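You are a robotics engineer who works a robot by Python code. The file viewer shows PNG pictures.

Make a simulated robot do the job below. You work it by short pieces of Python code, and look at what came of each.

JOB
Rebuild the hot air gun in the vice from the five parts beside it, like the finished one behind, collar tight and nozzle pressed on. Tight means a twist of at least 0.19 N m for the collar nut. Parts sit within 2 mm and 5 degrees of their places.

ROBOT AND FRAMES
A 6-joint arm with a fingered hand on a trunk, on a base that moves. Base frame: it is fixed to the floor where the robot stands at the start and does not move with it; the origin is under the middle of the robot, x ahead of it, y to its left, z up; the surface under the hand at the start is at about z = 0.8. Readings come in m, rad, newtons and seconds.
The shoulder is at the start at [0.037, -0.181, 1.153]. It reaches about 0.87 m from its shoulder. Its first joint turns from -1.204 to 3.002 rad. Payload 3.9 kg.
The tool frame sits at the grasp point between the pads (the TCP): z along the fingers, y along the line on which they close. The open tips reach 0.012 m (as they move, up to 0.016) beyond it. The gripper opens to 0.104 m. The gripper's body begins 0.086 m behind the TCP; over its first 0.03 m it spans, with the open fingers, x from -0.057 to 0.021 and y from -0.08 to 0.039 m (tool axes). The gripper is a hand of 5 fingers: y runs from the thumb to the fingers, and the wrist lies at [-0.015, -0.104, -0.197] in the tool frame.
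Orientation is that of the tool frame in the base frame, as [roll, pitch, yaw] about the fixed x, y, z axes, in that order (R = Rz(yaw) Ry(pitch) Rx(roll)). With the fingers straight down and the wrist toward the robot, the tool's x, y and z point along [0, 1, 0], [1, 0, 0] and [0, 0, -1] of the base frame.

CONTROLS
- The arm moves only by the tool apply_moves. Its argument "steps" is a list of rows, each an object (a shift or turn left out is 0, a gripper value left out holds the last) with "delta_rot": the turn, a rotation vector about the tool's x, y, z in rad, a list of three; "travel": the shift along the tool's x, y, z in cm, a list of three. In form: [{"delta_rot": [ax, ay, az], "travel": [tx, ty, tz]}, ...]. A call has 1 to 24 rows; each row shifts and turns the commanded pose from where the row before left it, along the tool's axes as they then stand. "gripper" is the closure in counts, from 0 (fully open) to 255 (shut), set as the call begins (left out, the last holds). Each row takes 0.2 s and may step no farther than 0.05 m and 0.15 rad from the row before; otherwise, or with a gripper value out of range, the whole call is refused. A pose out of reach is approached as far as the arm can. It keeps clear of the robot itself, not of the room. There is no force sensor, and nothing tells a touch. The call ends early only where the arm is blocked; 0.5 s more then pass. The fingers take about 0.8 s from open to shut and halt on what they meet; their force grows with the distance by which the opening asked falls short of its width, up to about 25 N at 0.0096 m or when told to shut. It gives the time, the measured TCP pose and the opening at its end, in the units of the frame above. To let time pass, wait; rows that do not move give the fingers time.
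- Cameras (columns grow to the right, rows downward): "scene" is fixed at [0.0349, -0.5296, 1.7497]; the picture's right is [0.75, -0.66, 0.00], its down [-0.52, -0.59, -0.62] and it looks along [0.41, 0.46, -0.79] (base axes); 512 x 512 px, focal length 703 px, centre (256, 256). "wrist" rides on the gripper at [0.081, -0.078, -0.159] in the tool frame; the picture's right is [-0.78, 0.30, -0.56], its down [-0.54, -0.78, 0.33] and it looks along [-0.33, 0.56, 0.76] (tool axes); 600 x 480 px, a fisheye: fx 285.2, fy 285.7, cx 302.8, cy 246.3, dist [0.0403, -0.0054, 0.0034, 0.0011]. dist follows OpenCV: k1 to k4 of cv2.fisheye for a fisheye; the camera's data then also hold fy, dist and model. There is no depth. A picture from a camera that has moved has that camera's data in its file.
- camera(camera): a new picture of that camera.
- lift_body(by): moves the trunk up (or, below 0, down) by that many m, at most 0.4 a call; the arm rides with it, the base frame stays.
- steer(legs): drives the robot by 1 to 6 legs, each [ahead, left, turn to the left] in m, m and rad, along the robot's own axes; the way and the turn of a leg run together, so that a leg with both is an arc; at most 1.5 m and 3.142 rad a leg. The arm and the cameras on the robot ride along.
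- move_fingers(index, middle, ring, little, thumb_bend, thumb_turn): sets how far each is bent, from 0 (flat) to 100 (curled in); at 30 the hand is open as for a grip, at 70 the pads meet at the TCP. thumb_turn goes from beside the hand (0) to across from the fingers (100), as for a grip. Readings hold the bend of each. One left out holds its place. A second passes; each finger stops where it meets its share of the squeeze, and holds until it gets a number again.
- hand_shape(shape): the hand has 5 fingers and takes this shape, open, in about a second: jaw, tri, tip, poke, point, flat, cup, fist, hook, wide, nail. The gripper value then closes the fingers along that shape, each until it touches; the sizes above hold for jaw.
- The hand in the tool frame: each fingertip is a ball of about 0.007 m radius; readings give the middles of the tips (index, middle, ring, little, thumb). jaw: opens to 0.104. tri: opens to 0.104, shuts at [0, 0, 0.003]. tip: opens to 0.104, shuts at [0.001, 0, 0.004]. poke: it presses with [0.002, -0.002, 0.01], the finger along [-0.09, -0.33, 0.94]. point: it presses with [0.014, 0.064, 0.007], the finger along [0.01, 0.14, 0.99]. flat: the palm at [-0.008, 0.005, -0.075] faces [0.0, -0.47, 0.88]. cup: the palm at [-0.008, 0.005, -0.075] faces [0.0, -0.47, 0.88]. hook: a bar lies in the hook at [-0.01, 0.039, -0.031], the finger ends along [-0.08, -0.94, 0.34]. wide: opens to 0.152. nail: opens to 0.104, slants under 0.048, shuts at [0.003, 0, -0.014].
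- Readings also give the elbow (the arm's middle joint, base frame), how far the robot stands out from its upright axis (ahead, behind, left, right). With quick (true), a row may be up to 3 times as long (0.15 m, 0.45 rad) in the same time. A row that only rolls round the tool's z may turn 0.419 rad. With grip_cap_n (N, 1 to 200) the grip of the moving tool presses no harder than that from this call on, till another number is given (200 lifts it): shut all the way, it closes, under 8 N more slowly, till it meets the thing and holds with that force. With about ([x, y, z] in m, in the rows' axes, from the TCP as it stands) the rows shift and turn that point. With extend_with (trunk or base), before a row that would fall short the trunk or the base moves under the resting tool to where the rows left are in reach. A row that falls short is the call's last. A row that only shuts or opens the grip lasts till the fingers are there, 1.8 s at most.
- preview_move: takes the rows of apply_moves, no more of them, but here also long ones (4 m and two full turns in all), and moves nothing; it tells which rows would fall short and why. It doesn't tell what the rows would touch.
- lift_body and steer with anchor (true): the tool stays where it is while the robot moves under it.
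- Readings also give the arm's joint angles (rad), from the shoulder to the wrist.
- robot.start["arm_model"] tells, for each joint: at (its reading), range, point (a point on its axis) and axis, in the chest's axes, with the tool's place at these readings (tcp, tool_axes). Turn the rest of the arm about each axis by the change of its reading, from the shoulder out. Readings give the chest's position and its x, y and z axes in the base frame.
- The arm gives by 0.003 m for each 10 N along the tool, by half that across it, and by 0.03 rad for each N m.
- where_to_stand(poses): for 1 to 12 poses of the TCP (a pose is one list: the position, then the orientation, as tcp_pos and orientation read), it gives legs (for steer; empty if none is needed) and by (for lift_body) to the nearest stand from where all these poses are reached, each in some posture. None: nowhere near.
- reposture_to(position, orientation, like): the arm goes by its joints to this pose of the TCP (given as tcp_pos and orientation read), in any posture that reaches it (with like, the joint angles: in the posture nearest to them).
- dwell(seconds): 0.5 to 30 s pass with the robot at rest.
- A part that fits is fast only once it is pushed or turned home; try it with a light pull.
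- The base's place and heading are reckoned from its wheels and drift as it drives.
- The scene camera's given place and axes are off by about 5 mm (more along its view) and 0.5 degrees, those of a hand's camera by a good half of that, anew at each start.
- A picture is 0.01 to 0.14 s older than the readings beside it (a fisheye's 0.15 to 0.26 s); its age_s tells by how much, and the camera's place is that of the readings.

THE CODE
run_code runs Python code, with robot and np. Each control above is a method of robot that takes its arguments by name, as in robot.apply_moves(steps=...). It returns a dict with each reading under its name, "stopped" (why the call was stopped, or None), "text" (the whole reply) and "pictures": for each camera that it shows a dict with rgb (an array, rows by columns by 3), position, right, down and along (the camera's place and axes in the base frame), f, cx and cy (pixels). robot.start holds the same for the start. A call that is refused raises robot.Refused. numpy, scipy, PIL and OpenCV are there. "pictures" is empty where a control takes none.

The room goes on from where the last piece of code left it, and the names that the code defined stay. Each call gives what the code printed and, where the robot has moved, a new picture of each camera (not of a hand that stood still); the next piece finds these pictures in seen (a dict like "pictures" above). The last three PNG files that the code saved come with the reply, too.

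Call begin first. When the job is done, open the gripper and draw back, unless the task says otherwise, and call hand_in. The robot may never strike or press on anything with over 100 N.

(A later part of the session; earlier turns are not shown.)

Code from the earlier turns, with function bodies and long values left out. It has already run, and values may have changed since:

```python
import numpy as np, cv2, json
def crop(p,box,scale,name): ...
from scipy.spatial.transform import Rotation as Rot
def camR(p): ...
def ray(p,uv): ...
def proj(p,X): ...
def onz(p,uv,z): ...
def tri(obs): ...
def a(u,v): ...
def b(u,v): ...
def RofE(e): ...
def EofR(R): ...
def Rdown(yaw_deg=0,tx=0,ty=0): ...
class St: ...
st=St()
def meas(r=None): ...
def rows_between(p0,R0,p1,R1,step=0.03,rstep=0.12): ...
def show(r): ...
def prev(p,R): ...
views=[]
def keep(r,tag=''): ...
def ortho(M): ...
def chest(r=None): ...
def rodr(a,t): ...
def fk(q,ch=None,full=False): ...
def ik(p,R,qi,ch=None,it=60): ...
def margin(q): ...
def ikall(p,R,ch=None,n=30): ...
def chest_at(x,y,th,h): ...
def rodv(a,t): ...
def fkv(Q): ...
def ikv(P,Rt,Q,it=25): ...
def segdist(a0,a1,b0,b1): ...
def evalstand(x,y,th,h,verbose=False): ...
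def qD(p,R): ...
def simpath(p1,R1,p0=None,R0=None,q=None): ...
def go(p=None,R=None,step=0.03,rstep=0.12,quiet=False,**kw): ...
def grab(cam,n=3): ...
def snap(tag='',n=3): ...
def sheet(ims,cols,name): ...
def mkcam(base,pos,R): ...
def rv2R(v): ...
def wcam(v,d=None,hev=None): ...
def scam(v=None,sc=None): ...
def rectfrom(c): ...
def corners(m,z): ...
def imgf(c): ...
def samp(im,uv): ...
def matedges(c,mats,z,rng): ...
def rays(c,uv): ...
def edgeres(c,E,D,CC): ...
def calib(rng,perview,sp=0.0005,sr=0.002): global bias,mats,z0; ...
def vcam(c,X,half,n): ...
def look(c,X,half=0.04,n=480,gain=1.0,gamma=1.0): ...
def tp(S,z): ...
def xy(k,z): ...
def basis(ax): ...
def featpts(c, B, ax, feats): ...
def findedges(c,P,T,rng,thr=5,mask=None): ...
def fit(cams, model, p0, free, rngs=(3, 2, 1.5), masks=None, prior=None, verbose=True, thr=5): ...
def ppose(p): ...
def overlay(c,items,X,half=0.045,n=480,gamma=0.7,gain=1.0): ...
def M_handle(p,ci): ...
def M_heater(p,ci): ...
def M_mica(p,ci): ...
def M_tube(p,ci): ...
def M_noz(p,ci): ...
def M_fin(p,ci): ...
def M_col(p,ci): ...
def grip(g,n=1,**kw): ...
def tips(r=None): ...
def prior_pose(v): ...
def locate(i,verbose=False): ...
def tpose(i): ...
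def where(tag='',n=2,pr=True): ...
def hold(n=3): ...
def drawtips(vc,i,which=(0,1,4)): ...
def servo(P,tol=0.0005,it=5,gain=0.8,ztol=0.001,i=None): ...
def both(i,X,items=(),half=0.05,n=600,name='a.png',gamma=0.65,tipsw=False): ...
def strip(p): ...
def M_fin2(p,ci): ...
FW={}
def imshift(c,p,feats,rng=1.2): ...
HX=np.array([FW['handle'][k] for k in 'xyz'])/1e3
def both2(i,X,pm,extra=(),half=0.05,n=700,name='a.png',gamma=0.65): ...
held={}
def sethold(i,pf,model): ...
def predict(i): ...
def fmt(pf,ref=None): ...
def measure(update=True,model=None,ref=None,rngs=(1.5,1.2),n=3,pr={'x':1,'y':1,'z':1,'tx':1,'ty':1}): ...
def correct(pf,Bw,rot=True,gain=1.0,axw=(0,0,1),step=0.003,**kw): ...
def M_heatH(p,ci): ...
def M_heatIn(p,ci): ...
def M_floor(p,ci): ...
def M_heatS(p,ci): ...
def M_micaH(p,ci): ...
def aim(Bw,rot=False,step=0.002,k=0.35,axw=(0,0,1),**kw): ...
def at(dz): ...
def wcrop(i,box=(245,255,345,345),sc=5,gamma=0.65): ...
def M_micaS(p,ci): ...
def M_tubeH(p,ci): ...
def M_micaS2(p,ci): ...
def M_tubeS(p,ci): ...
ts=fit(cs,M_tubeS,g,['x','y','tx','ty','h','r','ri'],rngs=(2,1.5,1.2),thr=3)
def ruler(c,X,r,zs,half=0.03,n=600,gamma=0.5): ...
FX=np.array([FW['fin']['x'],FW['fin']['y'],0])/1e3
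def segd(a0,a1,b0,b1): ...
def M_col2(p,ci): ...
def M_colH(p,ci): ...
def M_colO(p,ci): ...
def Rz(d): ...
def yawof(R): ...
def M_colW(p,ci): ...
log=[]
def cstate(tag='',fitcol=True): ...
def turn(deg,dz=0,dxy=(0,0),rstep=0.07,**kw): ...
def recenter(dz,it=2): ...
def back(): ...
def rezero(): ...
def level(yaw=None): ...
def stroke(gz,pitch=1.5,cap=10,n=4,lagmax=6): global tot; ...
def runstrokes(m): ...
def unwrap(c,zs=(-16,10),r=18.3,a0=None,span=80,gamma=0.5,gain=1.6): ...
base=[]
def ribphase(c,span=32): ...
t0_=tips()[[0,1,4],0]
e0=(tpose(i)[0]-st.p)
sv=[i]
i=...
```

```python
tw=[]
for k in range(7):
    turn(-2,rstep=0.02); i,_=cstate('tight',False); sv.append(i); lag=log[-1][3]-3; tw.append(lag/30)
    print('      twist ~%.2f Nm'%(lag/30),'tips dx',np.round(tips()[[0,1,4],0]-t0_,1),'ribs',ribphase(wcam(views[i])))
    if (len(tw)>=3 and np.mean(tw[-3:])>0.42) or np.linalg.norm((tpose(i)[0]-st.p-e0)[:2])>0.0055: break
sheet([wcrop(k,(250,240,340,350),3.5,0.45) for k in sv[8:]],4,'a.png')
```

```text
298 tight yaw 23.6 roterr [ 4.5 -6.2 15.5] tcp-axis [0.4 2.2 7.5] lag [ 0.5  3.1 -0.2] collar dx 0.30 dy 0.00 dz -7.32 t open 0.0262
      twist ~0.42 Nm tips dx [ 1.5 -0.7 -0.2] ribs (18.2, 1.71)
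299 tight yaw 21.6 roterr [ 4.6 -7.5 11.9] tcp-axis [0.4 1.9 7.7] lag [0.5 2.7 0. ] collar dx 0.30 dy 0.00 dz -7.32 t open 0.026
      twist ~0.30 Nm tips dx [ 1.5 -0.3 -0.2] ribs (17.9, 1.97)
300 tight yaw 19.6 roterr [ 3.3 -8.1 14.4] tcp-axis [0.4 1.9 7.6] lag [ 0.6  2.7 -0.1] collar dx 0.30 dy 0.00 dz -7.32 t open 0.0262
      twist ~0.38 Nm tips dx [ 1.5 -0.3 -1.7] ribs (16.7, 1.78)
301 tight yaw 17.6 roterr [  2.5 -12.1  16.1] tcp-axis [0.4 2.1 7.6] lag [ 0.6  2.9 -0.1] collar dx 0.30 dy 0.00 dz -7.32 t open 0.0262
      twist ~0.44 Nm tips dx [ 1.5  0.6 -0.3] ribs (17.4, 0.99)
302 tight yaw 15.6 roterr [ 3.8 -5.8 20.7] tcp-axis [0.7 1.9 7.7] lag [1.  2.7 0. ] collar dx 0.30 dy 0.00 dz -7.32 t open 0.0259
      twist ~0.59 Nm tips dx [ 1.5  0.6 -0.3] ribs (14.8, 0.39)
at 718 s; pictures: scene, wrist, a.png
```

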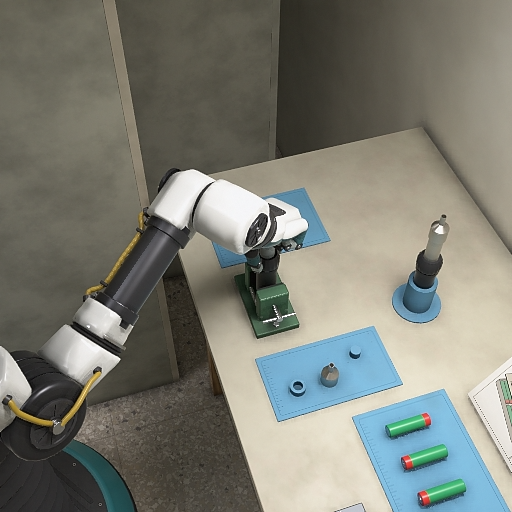

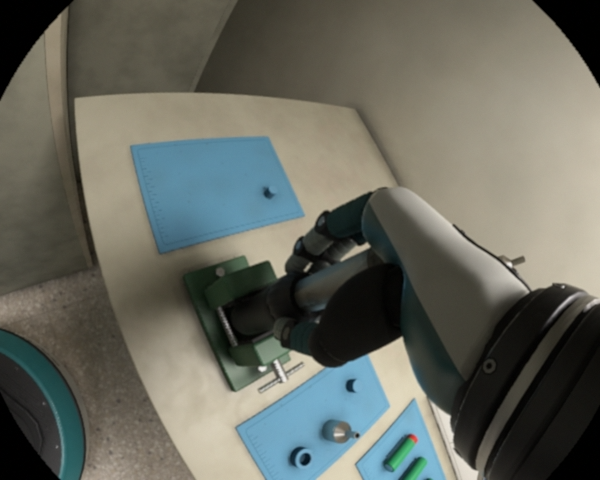

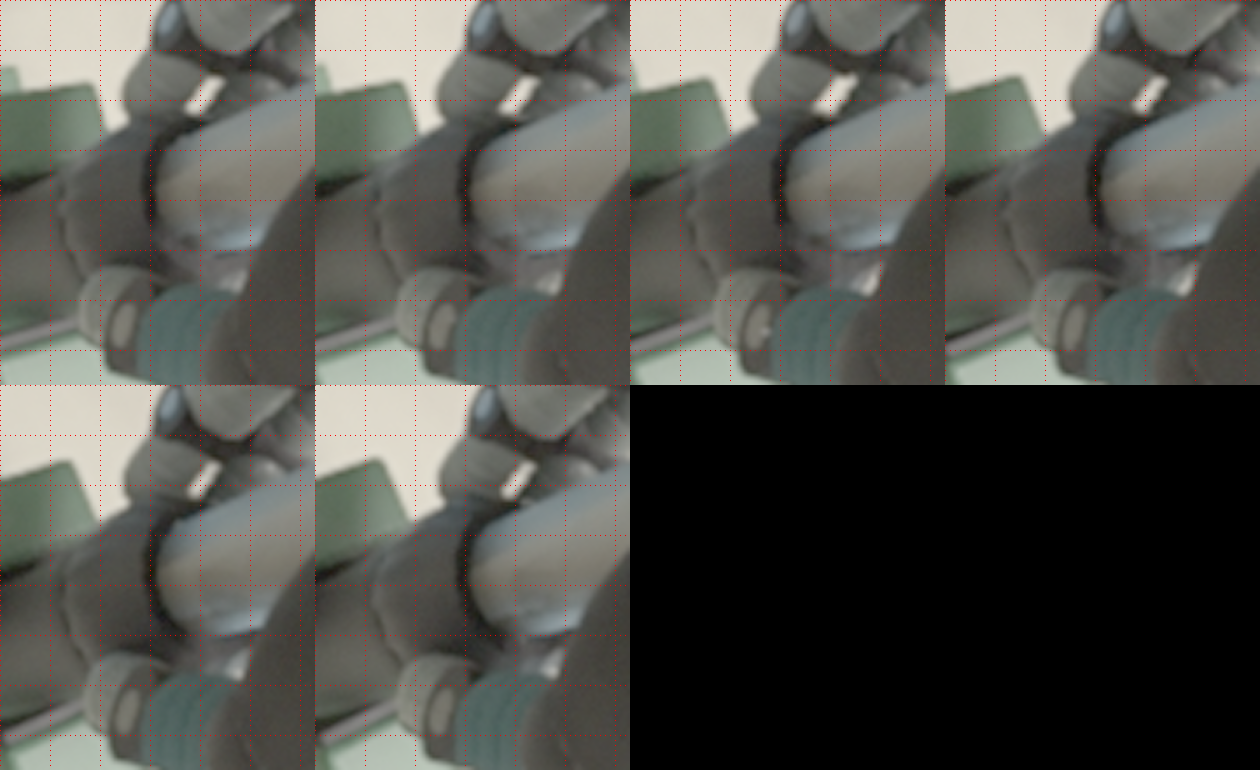

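```python
grip(150); grip(120); i,_=cstate('released',False); hold(3); i,_=cstate('released',False)
un=[]
for k in range(5):
    turn(-2,rstep=0.02); i,_=cstate('free',False); un.append(log[-1][3]); print(ribphase(wcam(views[i])))
print('unloaded mean',np.mean(un))
turn(-yawof(st.R),rstep=0.07); i,pf=cstate('REF')
both2(i,at(10),[(pf,M_colW)],half=0.05,n=600,gamma=0.5);
```

```text
303 released yaw 15.6 roterr [ 0.4 -6.5  4.7] tcp-axis [ 1.3 -0.3  6.9] lag [ 1.5  0.5 -0.8] collar dx 0.30 dy 0.00 dz -7.32 t open 0.0529
304 released yaw 15.6 roterr [ 0.4 -6.4  4.7] tcp-axis [ 1.3 -0.4  6.9] lag [ 1.5  0.5 -0.8] collar dx 0.30 dy 0.00 dz -7.32 t open 0.0529
305 free yaw 13.6 roterr [ 2.6 -4.2 -2.1] tcp-axis [0.3 0.1 6.9] lag [ 0.6  0.9 -0.8] collar dx 0.30 dy 0.00 dz -7.32 t open 0.0529
(15.8, 0.92)
306 free yaw 11.6 roterr [ 0.  -8.1  1.7] tcp-axis [ 0.5 -0.4  7.6] lag [ 0.8  0.5 -0.1] collar dx 0.30 dy 0.00 dz -7.32 t open 0.0529
(17.0, 0.77)
307 free yaw 9.6 roterr [ 0.3 -7.1  5.7] tcp-axis [1.2 0.1 7.5] lag [ 1.5  0.9 -0.2] collar dx 0.30 dy 0.00 dz -7.32 t open 0.0529
(16.2, 1.1)
308 free yaw 7.6 roterr [ 1.5 -6.3  6. ] tcp-axis [0.4 0.6 8. ] lag [0.8 1.4 0.4] collar dx 0.30 dy 0.00 dz -7.32 t open 0.0529
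(13.1, 1.66)
309 free yaw 5.6 roterr [-0.8 -8.8  4.8] tcp-axis [ 0.8 -0.4  7.5] lag [ 1.1  0.4 -0.2] collar dx 0.30 dy 0.00 dz -7.32 t open 0.0529
(15.1, 1.15)
unloaded mean 3.2232529916083585
310 REF yaw -0.0 roterr [-0.6 -8.4  3.5] tcp-axis [1.8 0.2 8.4] lag [2.3 1.  0.7] collar dx 0.74 dy 0.24 dz -7.23 t open 0.0529
at 729 s; pictures: scene, wrist, a.png
```

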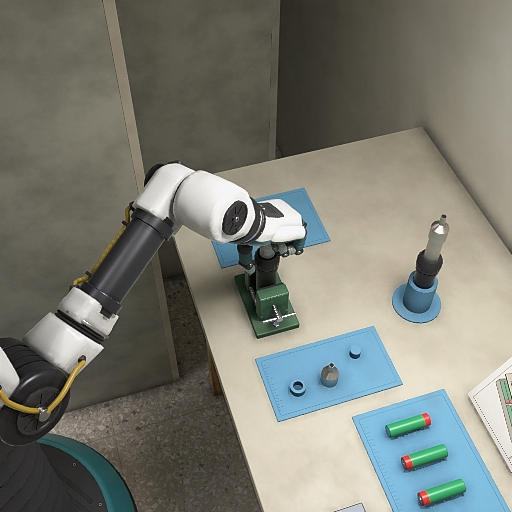

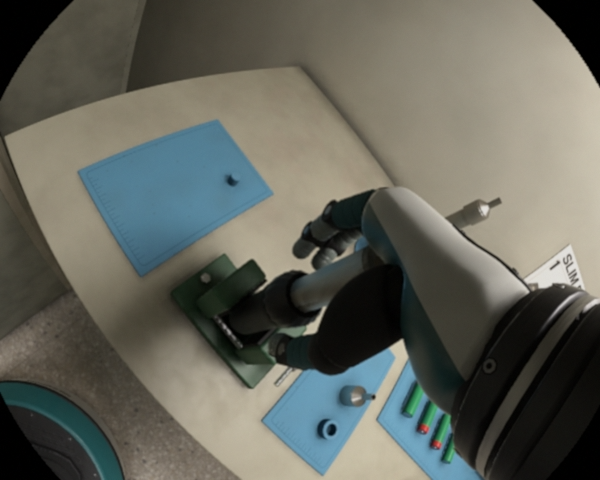

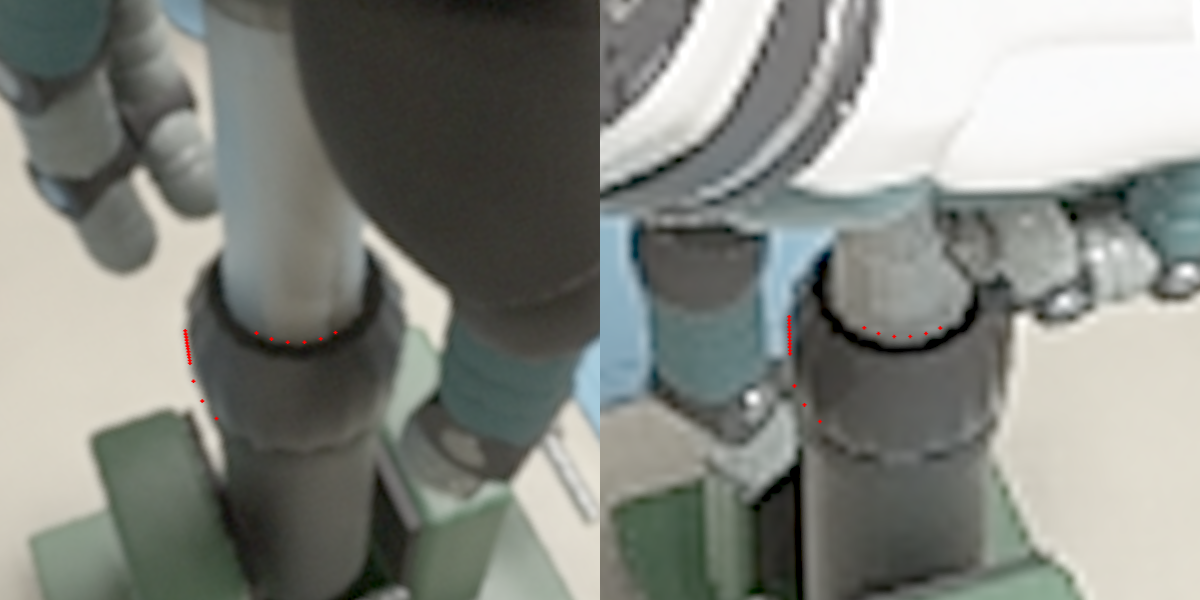

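```python
rezero(); go(at(50),Rdown(0),step=0.006); go(at(125),step=0.01); i1=where(n=3)
npos=np.array([FW['noz']['x'],FW['noz']['y'],0])/1e3
go([0.48,-0.19,1.04],step=0.02); i2=where(n=3)
go(npos+[0,0,0.96],step=0.015); i3=where(n=3)
go(npos+[0,0,0.885],step=0.012); i4=where(n=4); held['i']=i4
cs=[wcam(views[i1]),wcam(views[i2]),wcam(views[i3]),scam(views[i1])]
def M_tubeS2(p,ci): return [('s',p['r'],26,p['r'],72),('c',p['ri'],p['h'],0,180)]
ts=fit(cs,M_tubeS2,strip(ts),['x','y','tx','ty','h','r','ri'],rngs=(2,1.5,1.2),thr=3); print(fmt(ts))
nz=fit([wcam(views[i3]),wcam(views[i4])],M_noz,FW['noz'],['x','y'],rngs=(2,1.5),thr=2); print(FW['noz'])
sheet([look(wcam(views[i4]),at(-3),0.03,600,gamma=0.5)['rgb'],look(wcam(views[i4]),FX+[0,0,0.9065],0.03,600,gamma=0.5)['rgb'],overlay(wcam(views[i4]),[(nz,M_noz(nz,0))],npos+[0,0,0.825],0.04,600)],3,'a.png')
```

```text
t 731.4 p [ 0.4845 -0.0474  0.9673] err_mm [-2.1431  0.8694 -0.552 ] rot_err [ 0.001  -0.0036 -0.0048] open 0.0529 stop None
t 733.3 p [ 0.4854 -0.0483  1.0424] err_mm [-1.2431 -0.0306 -0.452 ] rot_err [ 0.001  -0.0036 -0.0048] open 0.0529 stop None
view 311 true [ 485.24  -48.27 1041.11] -cmd [-1.41 -0.   -1.74] rot [-0.2 -3.9 -3.7] q [ 0.367  0.19   1.927  0.054 -1.655  0.223] ch [-0.1005, 0.1333, 1.3465]
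t 736.5 p [ 0.4784 -0.19    1.0381] err_mm [-1.6  0.  -1.9] rot_err [ 0.001  -0.0036 -0.0048] open 0.0531 stop None
view 312 true [ 477.89 -190.3  1037.9 ] -cmd [-2.11 -0.3  -2.1 ] rot [ 0.9 -4.1 -3.3] q [ 0.133  0.829  1.925  0.599 -1.353  0.464] ch [-0.1017, 0.132, 1.347]
t 738.7 p [ 0.4622 -0.215   0.957 ] err_mm [-0.7714  1.857  -3.    ] rot_err [ 0.001  -0.0036 -0.0048] open 0.0531 stop None
view 313 true [ 462.31 -215.74  958.29] -cmd [-0.66  1.11 -1.71] rot [ 2.1 -2.3 -3.2] q [-0.031  0.815  1.817  0.56  -1.11   0.435] ch [-0.1019, 0.1319, 1.347]
t 741.0 p [ 0.4611 -0.2152  0.8846] err_mm [-1.8714  1.657  -0.4   ] rot_err [ 0.001  -0.0036 -0.0048] open 0.0531 stop None
view 314 true [ 461.65 -216.75  883.49] -cmd [-1.32  0.11 -1.51] rot [ 1.4 -3.3 -1.9] q [-0.012  0.653  1.632  0.469 -0.979  0.3  ] ch [-0.102, 0.1321, 1.347]
x=487.63(0.22) y=-48.46(0.19) tx=-0.61(0.19) ty=0.17(0.15) h=77.81(0.09) r=10.75(0.04) ri=4.56(0.03) | [(52, 0.08), (51, 0.13), (42, 0.6), (51, 0.34)]
dx 0.99 dy -0.19 dz 0.00 tx -0.61 ty 0.17
x=463.44(0.05) y=-217.23(0.05) | [(87, 0.14), (75, 0.61)]
{'z': 800, 'r': np.float64(12.969380889538579), 'h1': np.float64(23.39145486882393), 'h': np.float64(46.85293589468549), 'rt': np.float64(2.0342793243303103), 'ri': np.float64(2.0403815466192685), 'x': np.float64(462.9713723682561), 'y': np.float64(-216.85698962220047)}
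at 742 s; pictures: scene, wrist, a.png
```

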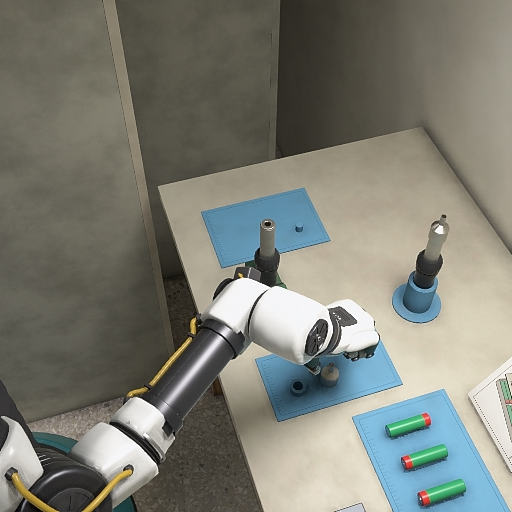

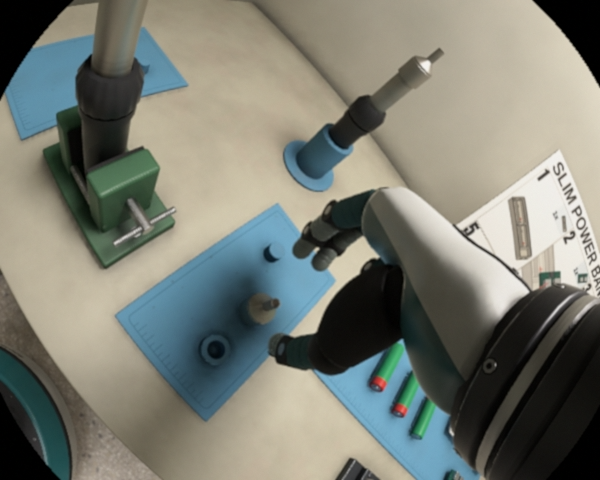

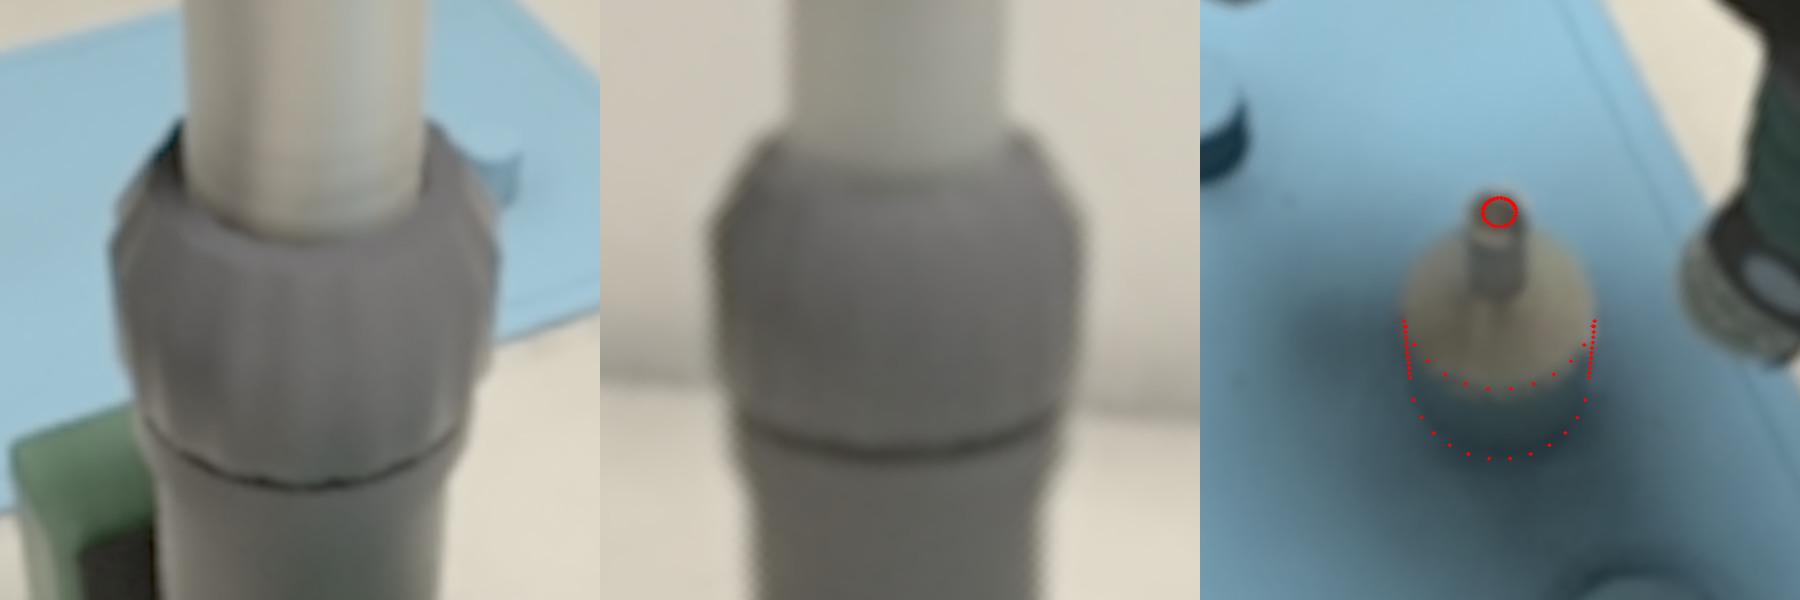

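```python
grip(140); rezero(); go(npos+[-0.0005,0,0.86],Rdown(0),step=0.008); i=servo(npos+[-0.0005,0,0.86],tol=0.0012,it=3,gain=0.6,ztol=0.002)
nz=fit([wcam(views[i])],M_noz,FW['noz'],['x','y'],rngs=(2,1.5),thr=2)
assert np.hypot(nz['x']-npos[0]*1e3,nz['y']-npos[1]*1e3)<1.5 and nz['_obs'][0][2].sum()>40
go(st.p+[0,0,-0.040],step=0.004); i=servo(npos+[-0.0005,0,0.820],tol=0.0006,gain=0.6,it=4); print(tips()[[0,1,4]].ravel())
both(i,npos+[0,0,0.82],[(FW['noz'],M_noz(FW['noz'],0))],tipsw=True,half=0.05,n=600,gamma=0.55);
sheet([look(wcam(views[i]),at(-3),0.03,600,gamma=0.5)['rgb'],look(wcam(views[55]),FX+[0,0,0.9065],0.03,600,gamma=0.5)['rgb']],2,'b.png')
```

```text
t 743.2 p [ 0.4627 -0.2141  0.8584] err_mm [ 0.2286  2.757  -1.6   ] rot_err [ 0.001  -0.0036 -0.0048] open 0.0472 stop None
  servo 315 err [-1.17 -1.61  0.77]
  servo 316 err [0.26 0.35 0.34]
x=464.33(0.06) y=-217.74(0.07) | [(64, 0.32)]
Traceback (most recent call last):
  File "code81", line 4, in <module>
    assert np.hypot(nz['x']-npos[0]*1e3,nz['y']-npos[1]*1e3)<1.5 and nz['_obs'][0][2].sum()>40
           ^^^^^^^^^^^^^^^^^^^^^^^^^^^^^^^^^^^^^^^^^^^^^^^^^^^^^^^^^^^^^^^^^^^^^^^^^^^^^^^^^^^
AssertionError
at 745 s; pictures: scene, wrist
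```

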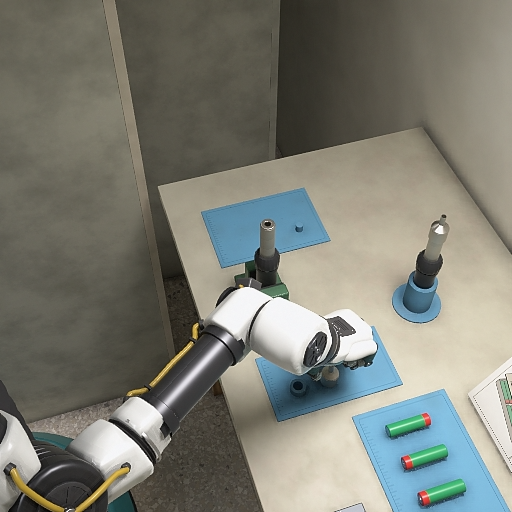

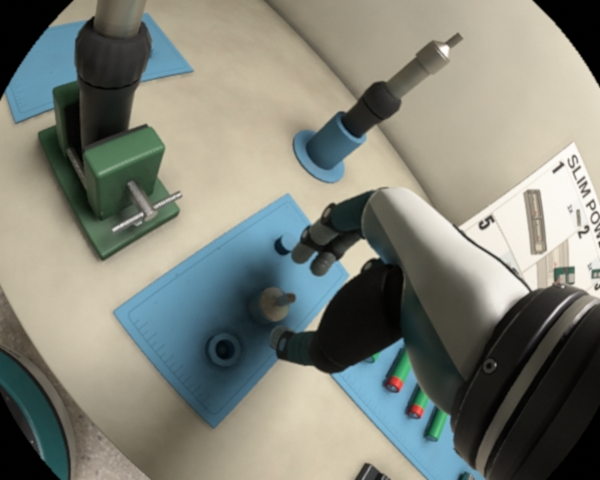

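```python
both(i,npos+[0,0,0.825],[(FW['noz'],M_noz(FW['noz'],0))],half=0.035,n=600,gamma=0.55);
sheet([look(scam(v),npos+[0,0,0.82],0.035,500)['rgb'] for v in (None,views[311],views[i])],3,'b.png')
```

```text
at 745 s; pictures: a.png, b.png
```

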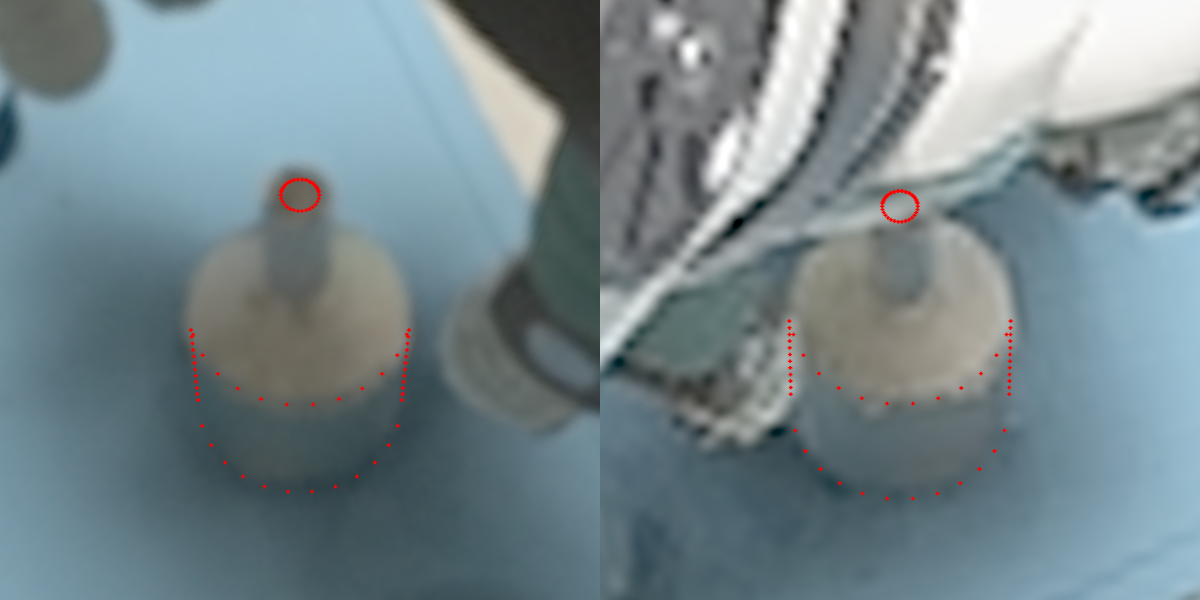

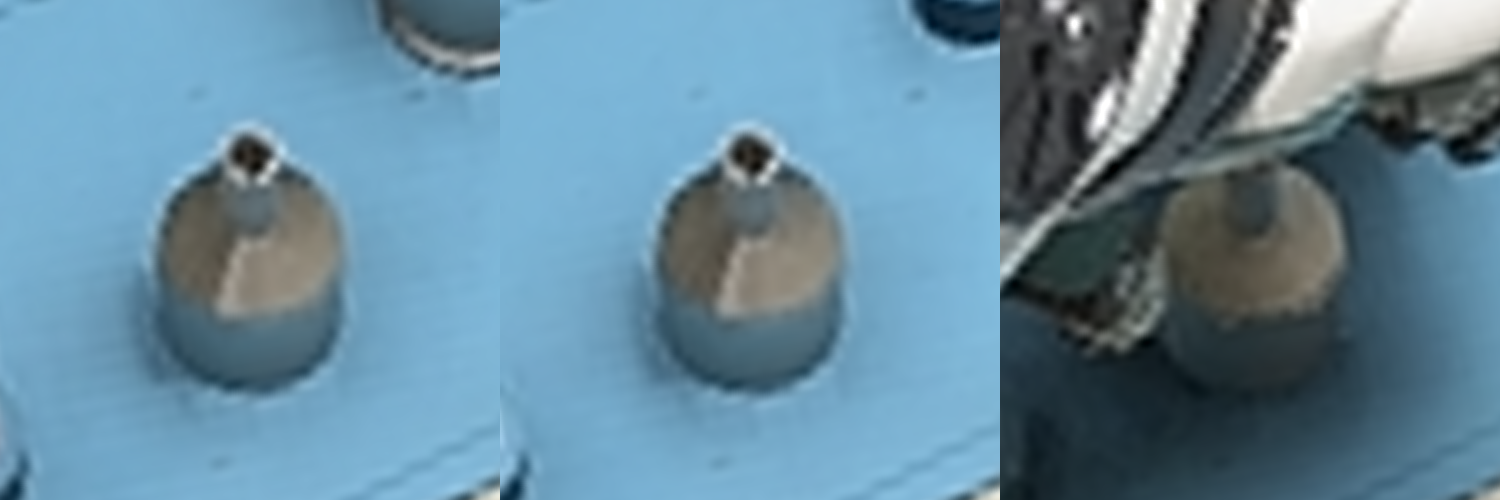

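```python
go(st.p+[0,0,-0.040],step=0.004); i=servo(npos+[-0.0005,0,0.820],tol=0.0006,gain=0.6,it=4); print(tips()[[0,1,4]].ravel())
both(i,npos+[0,0,0.82],[(FW['noz'],M_noz(FW['noz'],0))],tipsw=True,half=0.05,n=600,gamma=0.55);
sheet([look(wcam(views[i]),at(-3),0.03,600,gamma=0.5)['rgb'],look(wcam(views[110]),FX+[0,0,0.9065],0.03,600,gamma=0.5)['rgb']],2,'b.png')
```

```text
t 747.2 p [ 0.4625 -0.2166  0.8192] err_mm [ 0.7333  1.2215 -1.264 ] rot_err [ 0.001  -0.0036 -0.0048] open 0.0472 stop None
  servo 317 err [ 0.38 -0.85  1.31]
  servo 318 err [ 0.02 -0.04  1.2 ]
  servo 319 err [-0.21  0.21 -0.15]
[  8.4  30.    5.3  -9.   30.3   3.8   0.2 -30.4   3.2]
at 750 s; pictures: scene, wrist, a.png, b.png
```

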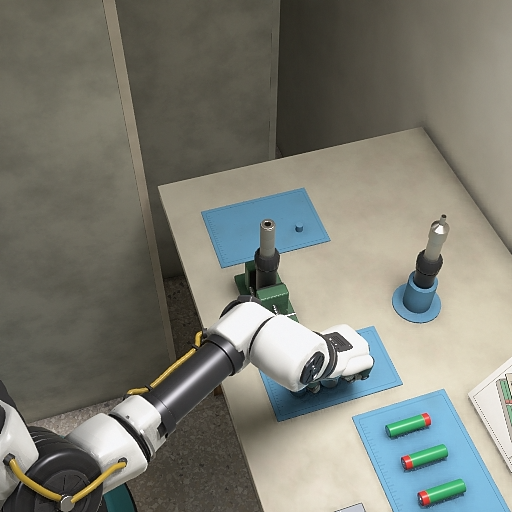

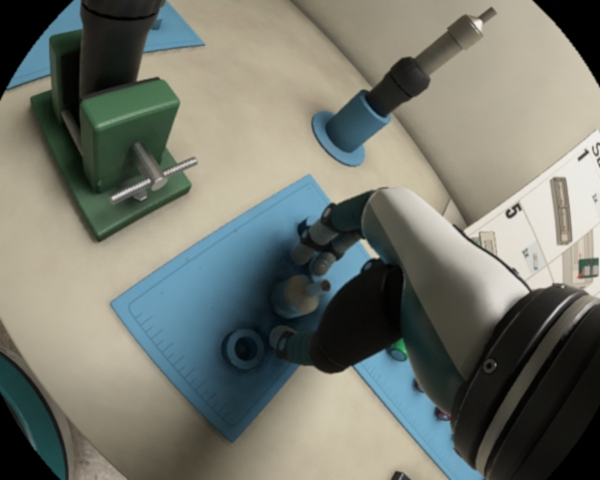

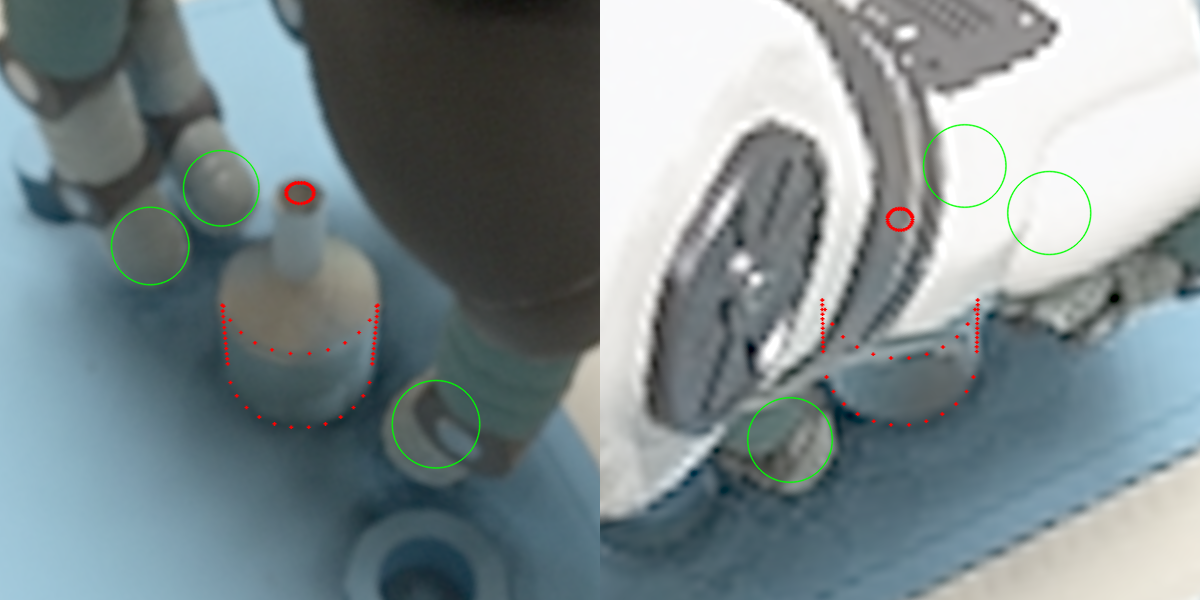

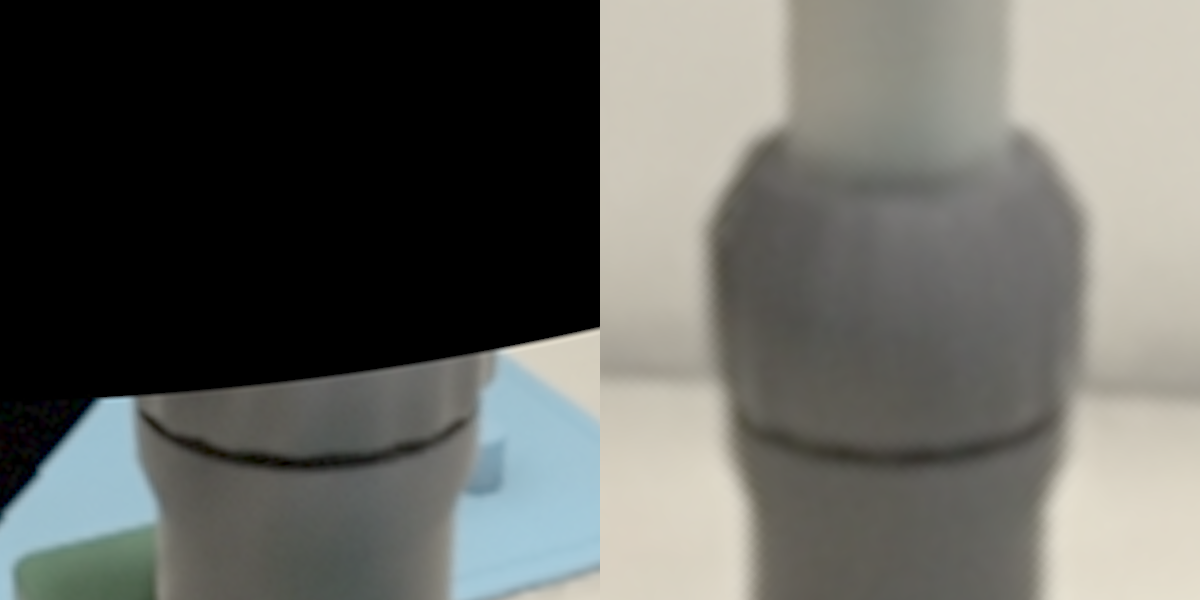

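```python
iN0=i
r=grip(162); print(r['opening'],tips()[[0,1,4]].ravel())
r=grip(255,grip_cap_n=6); print(r['opening'],r['bend'],tips()[[0,1,4]].ravel()); r=grip(255,n=2,grip_cap_n=12); i=where(); iN1=i
ims=both(i,npos+[0,0,0.82],[(FW['noz'],M_noz(FW['noz'],0))],n=500,name=None,half=0.045,gamma=0.55)
go(st.p+[0,0,0.035],step=0.005); i=where(); print(st.last['opening'],tips()[[0,1,4]].ravel())
ims+=both(i,npos+[0,0,0.845],n=500,name=None,half=0.045,gamma=0.55); sheet(ims,2,'a.png')
```

```text
0.0392 [  7.5  26.8   3.8  -8.7  25.1   3.2  -0.2 -26.9   2.7]
0.0197 [63.0, 63.0, 96.0, 97.0, 61.0, 100.0] [  8.8  14.6   4.5  -6.9  17.3   3.3   0.4 -20.8   2.5]
view 320 true [ 462.8  -217.14  820.19] -cmd [ 0.79  1.21 -1.77] rot [ 3.7 -5.4 -2.4] q [ 0.035  0.541  1.426  0.429 -0.84   0.183] ch [-0.102, 0.1323, 1.347]
t 755.7 p [ 0.4621 -0.2185  0.8559] err_mm [ 0.0911 -0.1422 -1.0671] rot_err [ 0.001  -0.0036 -0.0048] open 0.0183 stop None
view 321 true [ 462.08 -217.48  855.47] -cmd [ 0.07  0.87 -1.5 ] rot [ 2.5 -5.8  0.1] q [ 0.005  0.602  1.546  0.449 -0.92   0.248] ch [-0.1019, 0.1322, 1.347]
0.0183 [  9.2  13.9   4.5  -8.3  15.6   2.3   0.2 -19.3   3.1]
at 756 s; pictures: scene, wrist, a.png
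```

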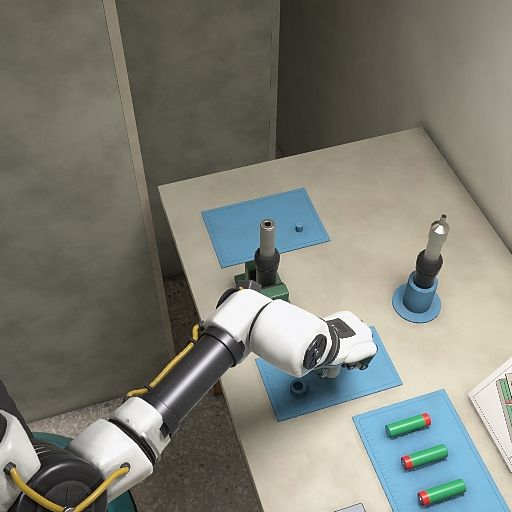

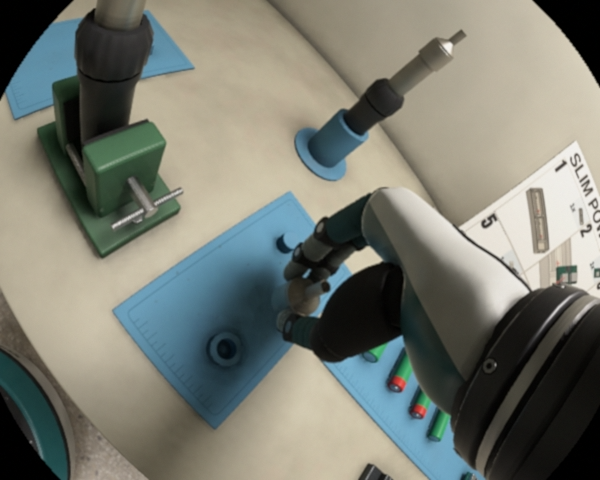

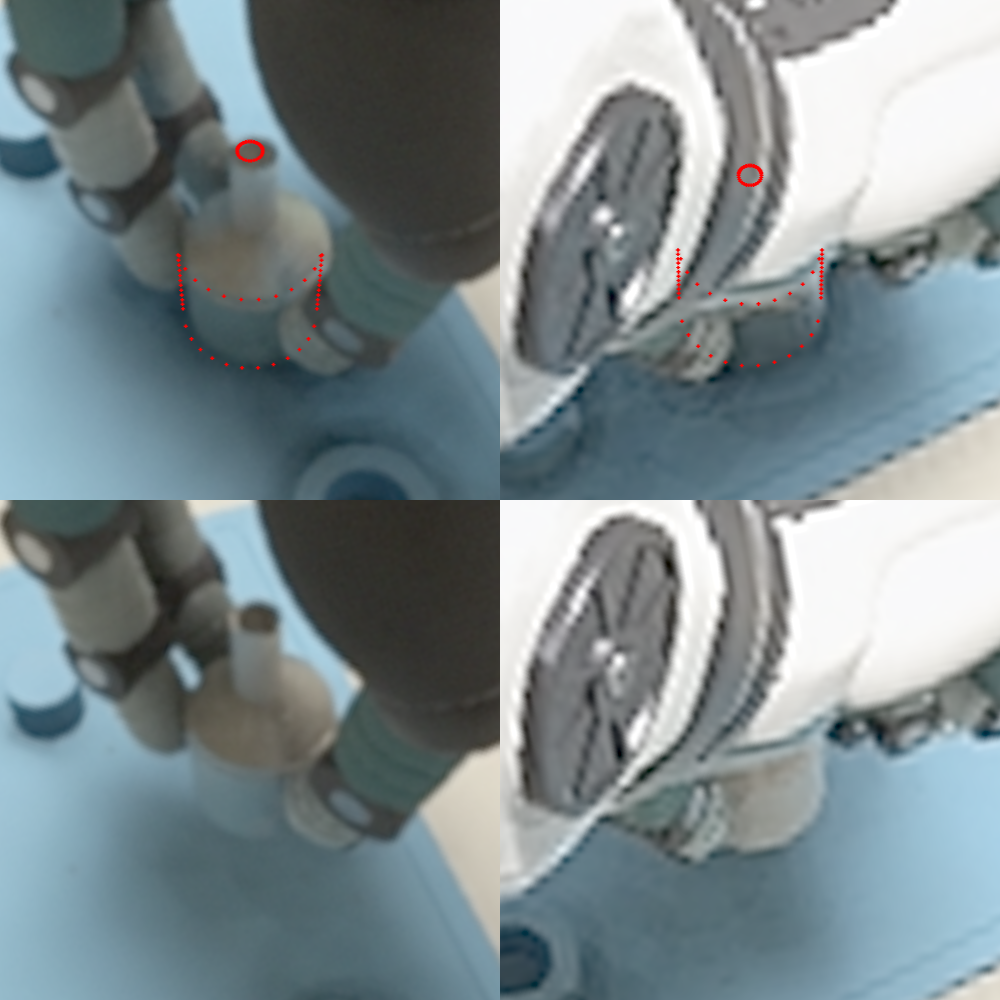

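```python
go([0.465,-0.215,0.95],step=0.015); go([0.49,-0.19,1.06],step=0.015); go([HX[0],HX[1],1.06],step=0.015); i=where(n=4)
p,R=tpose(i); B=p+R@np.array([-0.0005,-0.001,0.019])
def M_nozH(p,ci):
    f=[('c',p['r'],0,0,30),('s',p['rs'],37,p['rs'],44),('c',p['rs'],p['h'],0,180),('c',p['r'],p['h1'],0,45)]
    if ci==0: f+=[('c',p['r'],0,30,80,-1),('s',p['r'],1,p['r'],14,-1)]
    else: f+=[('c',p['r'],0,30,80,1),('s',p['r'],1,p['r'],12,1)]
    return f
g=dict(x=B[0]*1e3,y=B[1]*1e3,z=B[2]*1e3,tx=0,ty=0,r=12.9,rs=3.65,h=46,h1=23)
cams=[wcam(views[i]),scam(views[i])]
n1_=fit(cams,M_nozH,g,['x','y','z','tx','ty','r','rs','h','h1'],rngs=(2.5,2,1.5,1.2),thr=2,prior={'h':0.5,'r':0.3,'rs':0.3,'h1':1}); print(fmt(n1_))
both2(i,B+[0,0,0.015],[(n1_,M_nozH)],half=0.04,n=800,gamma=0.6);
```

```text
t 758.0 p [ 0.4644 -0.2156  0.9504] err_mm [-0.6 -0.6  0.4] rot_err [-0.001  -0.0036 -0.0048] open 0.0183 stop None
t 760.3 p [ 0.488  -0.1884  1.0596] err_mm [-2.   1.6 -0.4] rot_err [ 0.001  -0.0036 -0.0048] open 0.0183 stop None
t 763.2 p [ 0.4873 -0.0445  1.0579] err_mm [ 0.6569  3.7694 -2.1   ] rot_err [ 0.001  -0.0036 -0.0048] open 0.0187 stop None
view 322 true [ 486.65  -45.06 1058.66] -cmd [ 0.01  3.21 -1.34] rot [-0.3 -4.7 -3.4] q [ 0.407  0.182  1.937  0.049 -1.705  0.216] ch [-0.0999, 0.1325, 1.3459]
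x=485.58(0.20) y=-46.33(0.08) z=1039.83(0.38) tx=1.11(0.30) ty=1.21(0.14) r=13.26(0.14) rs=3.59(0.04) h=44.20(0.40) h1=22.54(0.25) | [(67, 0.15), (81, 0.19)]
dx -1.06 dy 1.94 dz 121.98 tx 1.11 ty 1.21
at 764 s; pictures: scene, wrist, a.png
```

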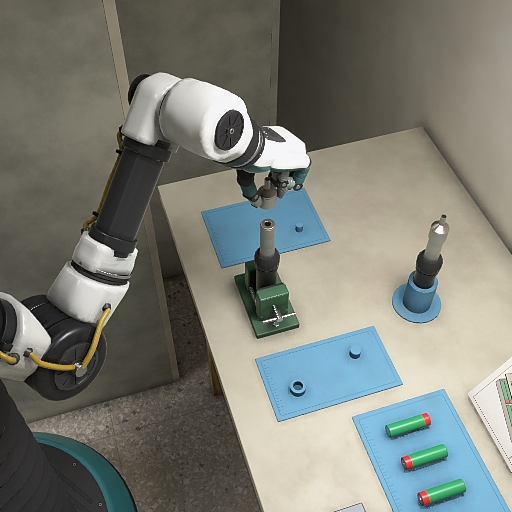

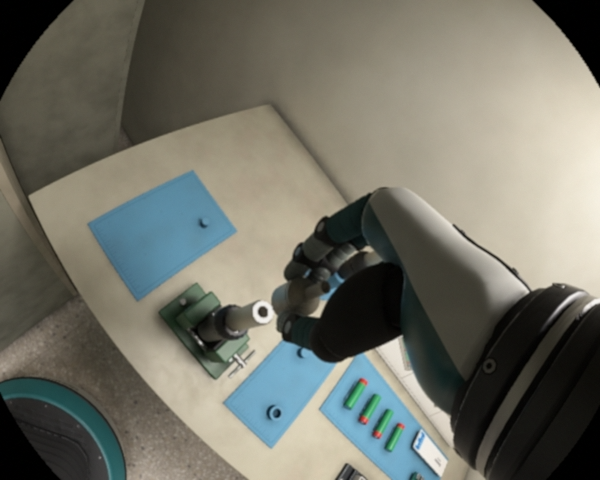

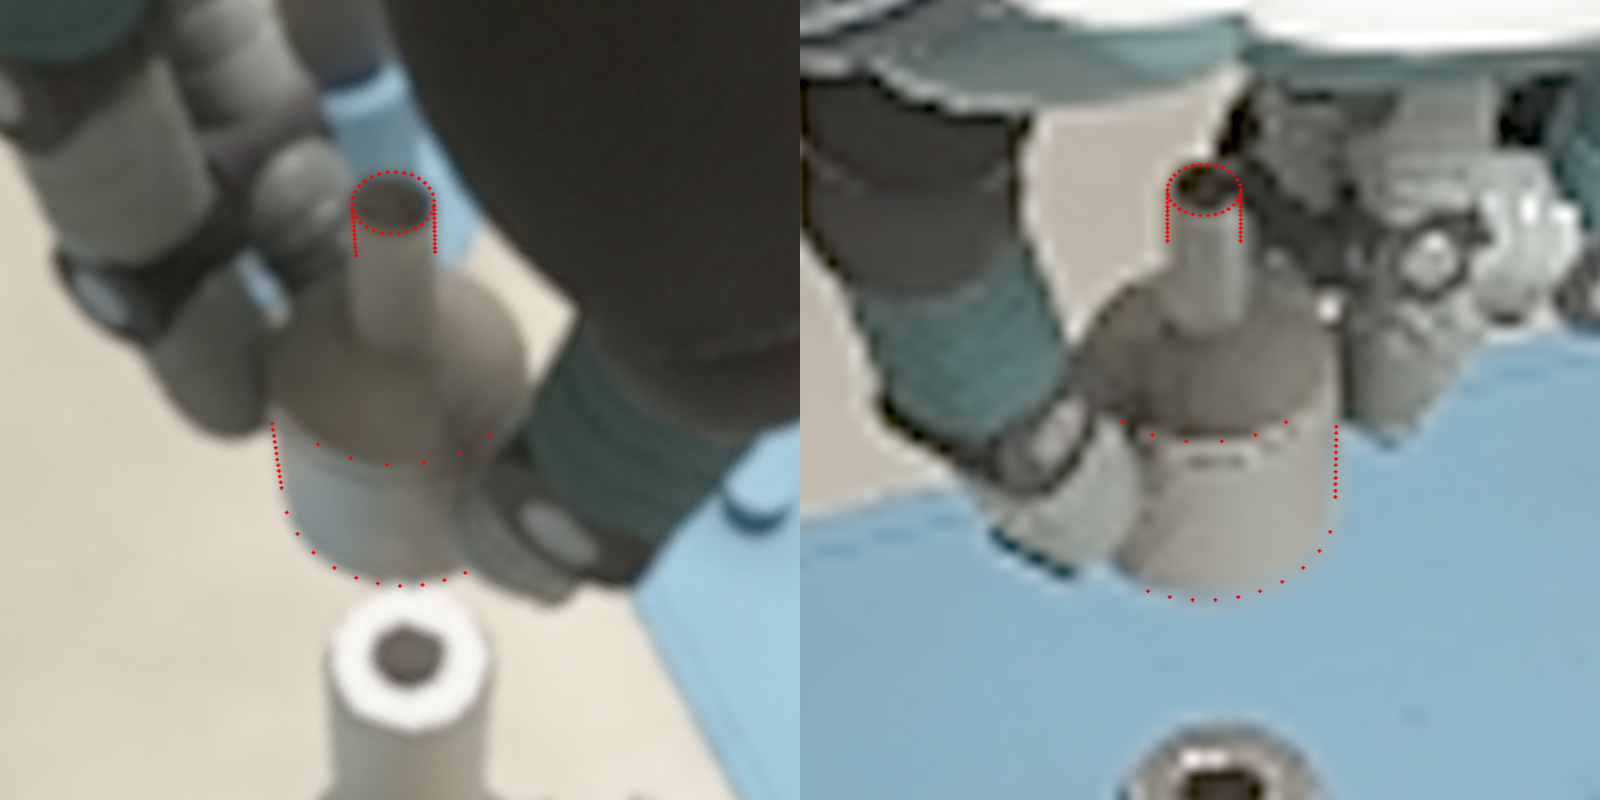

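```python
def M_nozH(p,ci):
    f=[('c',p['r'],0,0,30),('c',p['rs'],p['h'],0,180),('c',p['r'],p['h1'],0,45)]
    if ci==0: f+=[('c',p['r'],0,30,80,-1),('s',p['r'],1,p['r'],14,-1),('s',p['rs'],37,p['rs'],44),('c',p['r'],p['h2'],95,140,1)]
    else: f+=[('c',p['r'],0,30,80,1),('s',p['r'],1,p['r'],12,1),('s',p['rs'],37,p['rs'],44,-1),('c',p['r'],p['h2'],100,145,-1)]
    return f
g=dict(strip(n1_),r=12.9,h2=23,h=45)
n2_=fit(cams,M_nozH,g,['x','y','z','tx','ty','r','rs','h','h1','h2'],rngs=(1.5,1.2,1.2),thr=2,prior={'h':0.5,'r':0.2,'rs':0.3,'h1':1,'h2':1}); print(fmt(n2_))
ims=both2(i,B+[0,0,0.015],[(n2_,M_nozH)],half=0.035,n=500,gamma=0.6,name=None)
def M_tubeS3(p,ci): return [('s',p['r'],26,p['r'],72),('c',p['ri'],p['h'],0,180)]
ts=fit(cams+[wcam(views[311]),wcam(views[312])],M_tubeS3,dict(strip(ts),x=HX[0]*1e3,y=HX[1]*1e3,tx=0,ty=0),['x','y','tx','ty','h','r','ri'],rngs=(1.5,1.2),thr=3); Bt_,at_=ppose(ts); TOFF=(Bt_+at_*0.078-HX)*[1,1,0]; print('tube top off',TOFF*1000)
sethold(i,n2_,M_nozH); held['i']=i; print(held['Bt']*1000,held['At']); st.bias=np.array([0,0.002,0])
PRN={'x':.7,'y':.7,'z':.7,'tx':.5,'ty':.5}
aim(at(100)+TOFF,rot=True,step=0.006); i,pf=measure(pr=PRN)
aim(at(90)+TOFF,rot=True,step=0.002); i,pf=measure(update=False,pr=PRN)
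aim(at(84)+TOFF,step=0.001); i,pf=measure(update=False,pr=PRN)
ims+=both2(i,at(90),[(pf,M_nozH),(ts,M_tubeS3)],half=0.04,n=500,gamma=0.6,name=None); sheet(ims,2,'a.png')
```

```text
x=485.90(0.16) y=-46.27(0.08) z=1039.30(0.29) tx=0.25(0.24) ty=1.26(0.14) r=13.03(0.11) rs=3.46(0.04) h=44.98(0.30) h1=22.86(0.22) h2=20.63(0.60) | [(69, 0.12), (73, 0.2)]
dx -0.74 dy 2.00 dz 121.45 tx 0.25 ty 1.26
x=486.39(0.18) y=-48.00(0.16) tx=0.31(0.16) ty=-0.13(0.13) h=77.67(0.09) r=10.73(0.03) ri=4.60(0.03) | [(51, 0.11), (54, 0.18), (49, 0.13), (53, 0.09)]
tube top off [0.1672 0.0919 0.    ]
[-1.2066 -0.8323 19.3564] [ 0.0218  0.009  -0.9997]
323 pred dx -1.39 dy -0.98 dz 98.57 tx 0.32 ty 0.33 | meas dx -1.41 dy -0.99 dz 98.53 tx 0.37 ty 0.31 | tcp-cmd [-1.5  1.5 -1.4] open 0.0181
324 pred dx 0.15 dy -0.88 dz 88.27 tx 0.13 ty -0.13 | meas dx 0.05 dy -0.92 dz 88.17 tx -0.27 ty 0.18 | tcp-cmd [-0.5  1.1 -1.7] open 0.0173
325 pred dx 0.47 dy -1.42 dz 82.48 tx 0.15 ty -0.13 | meas dx 0.28 dy -1.36 dz 82.44 tx 0.07 ty -0.04 | tcp-cmd [-0.2  0.2 -1.5] open 0.0173
at 769 s; pictures: scene, wrist, a.png
```

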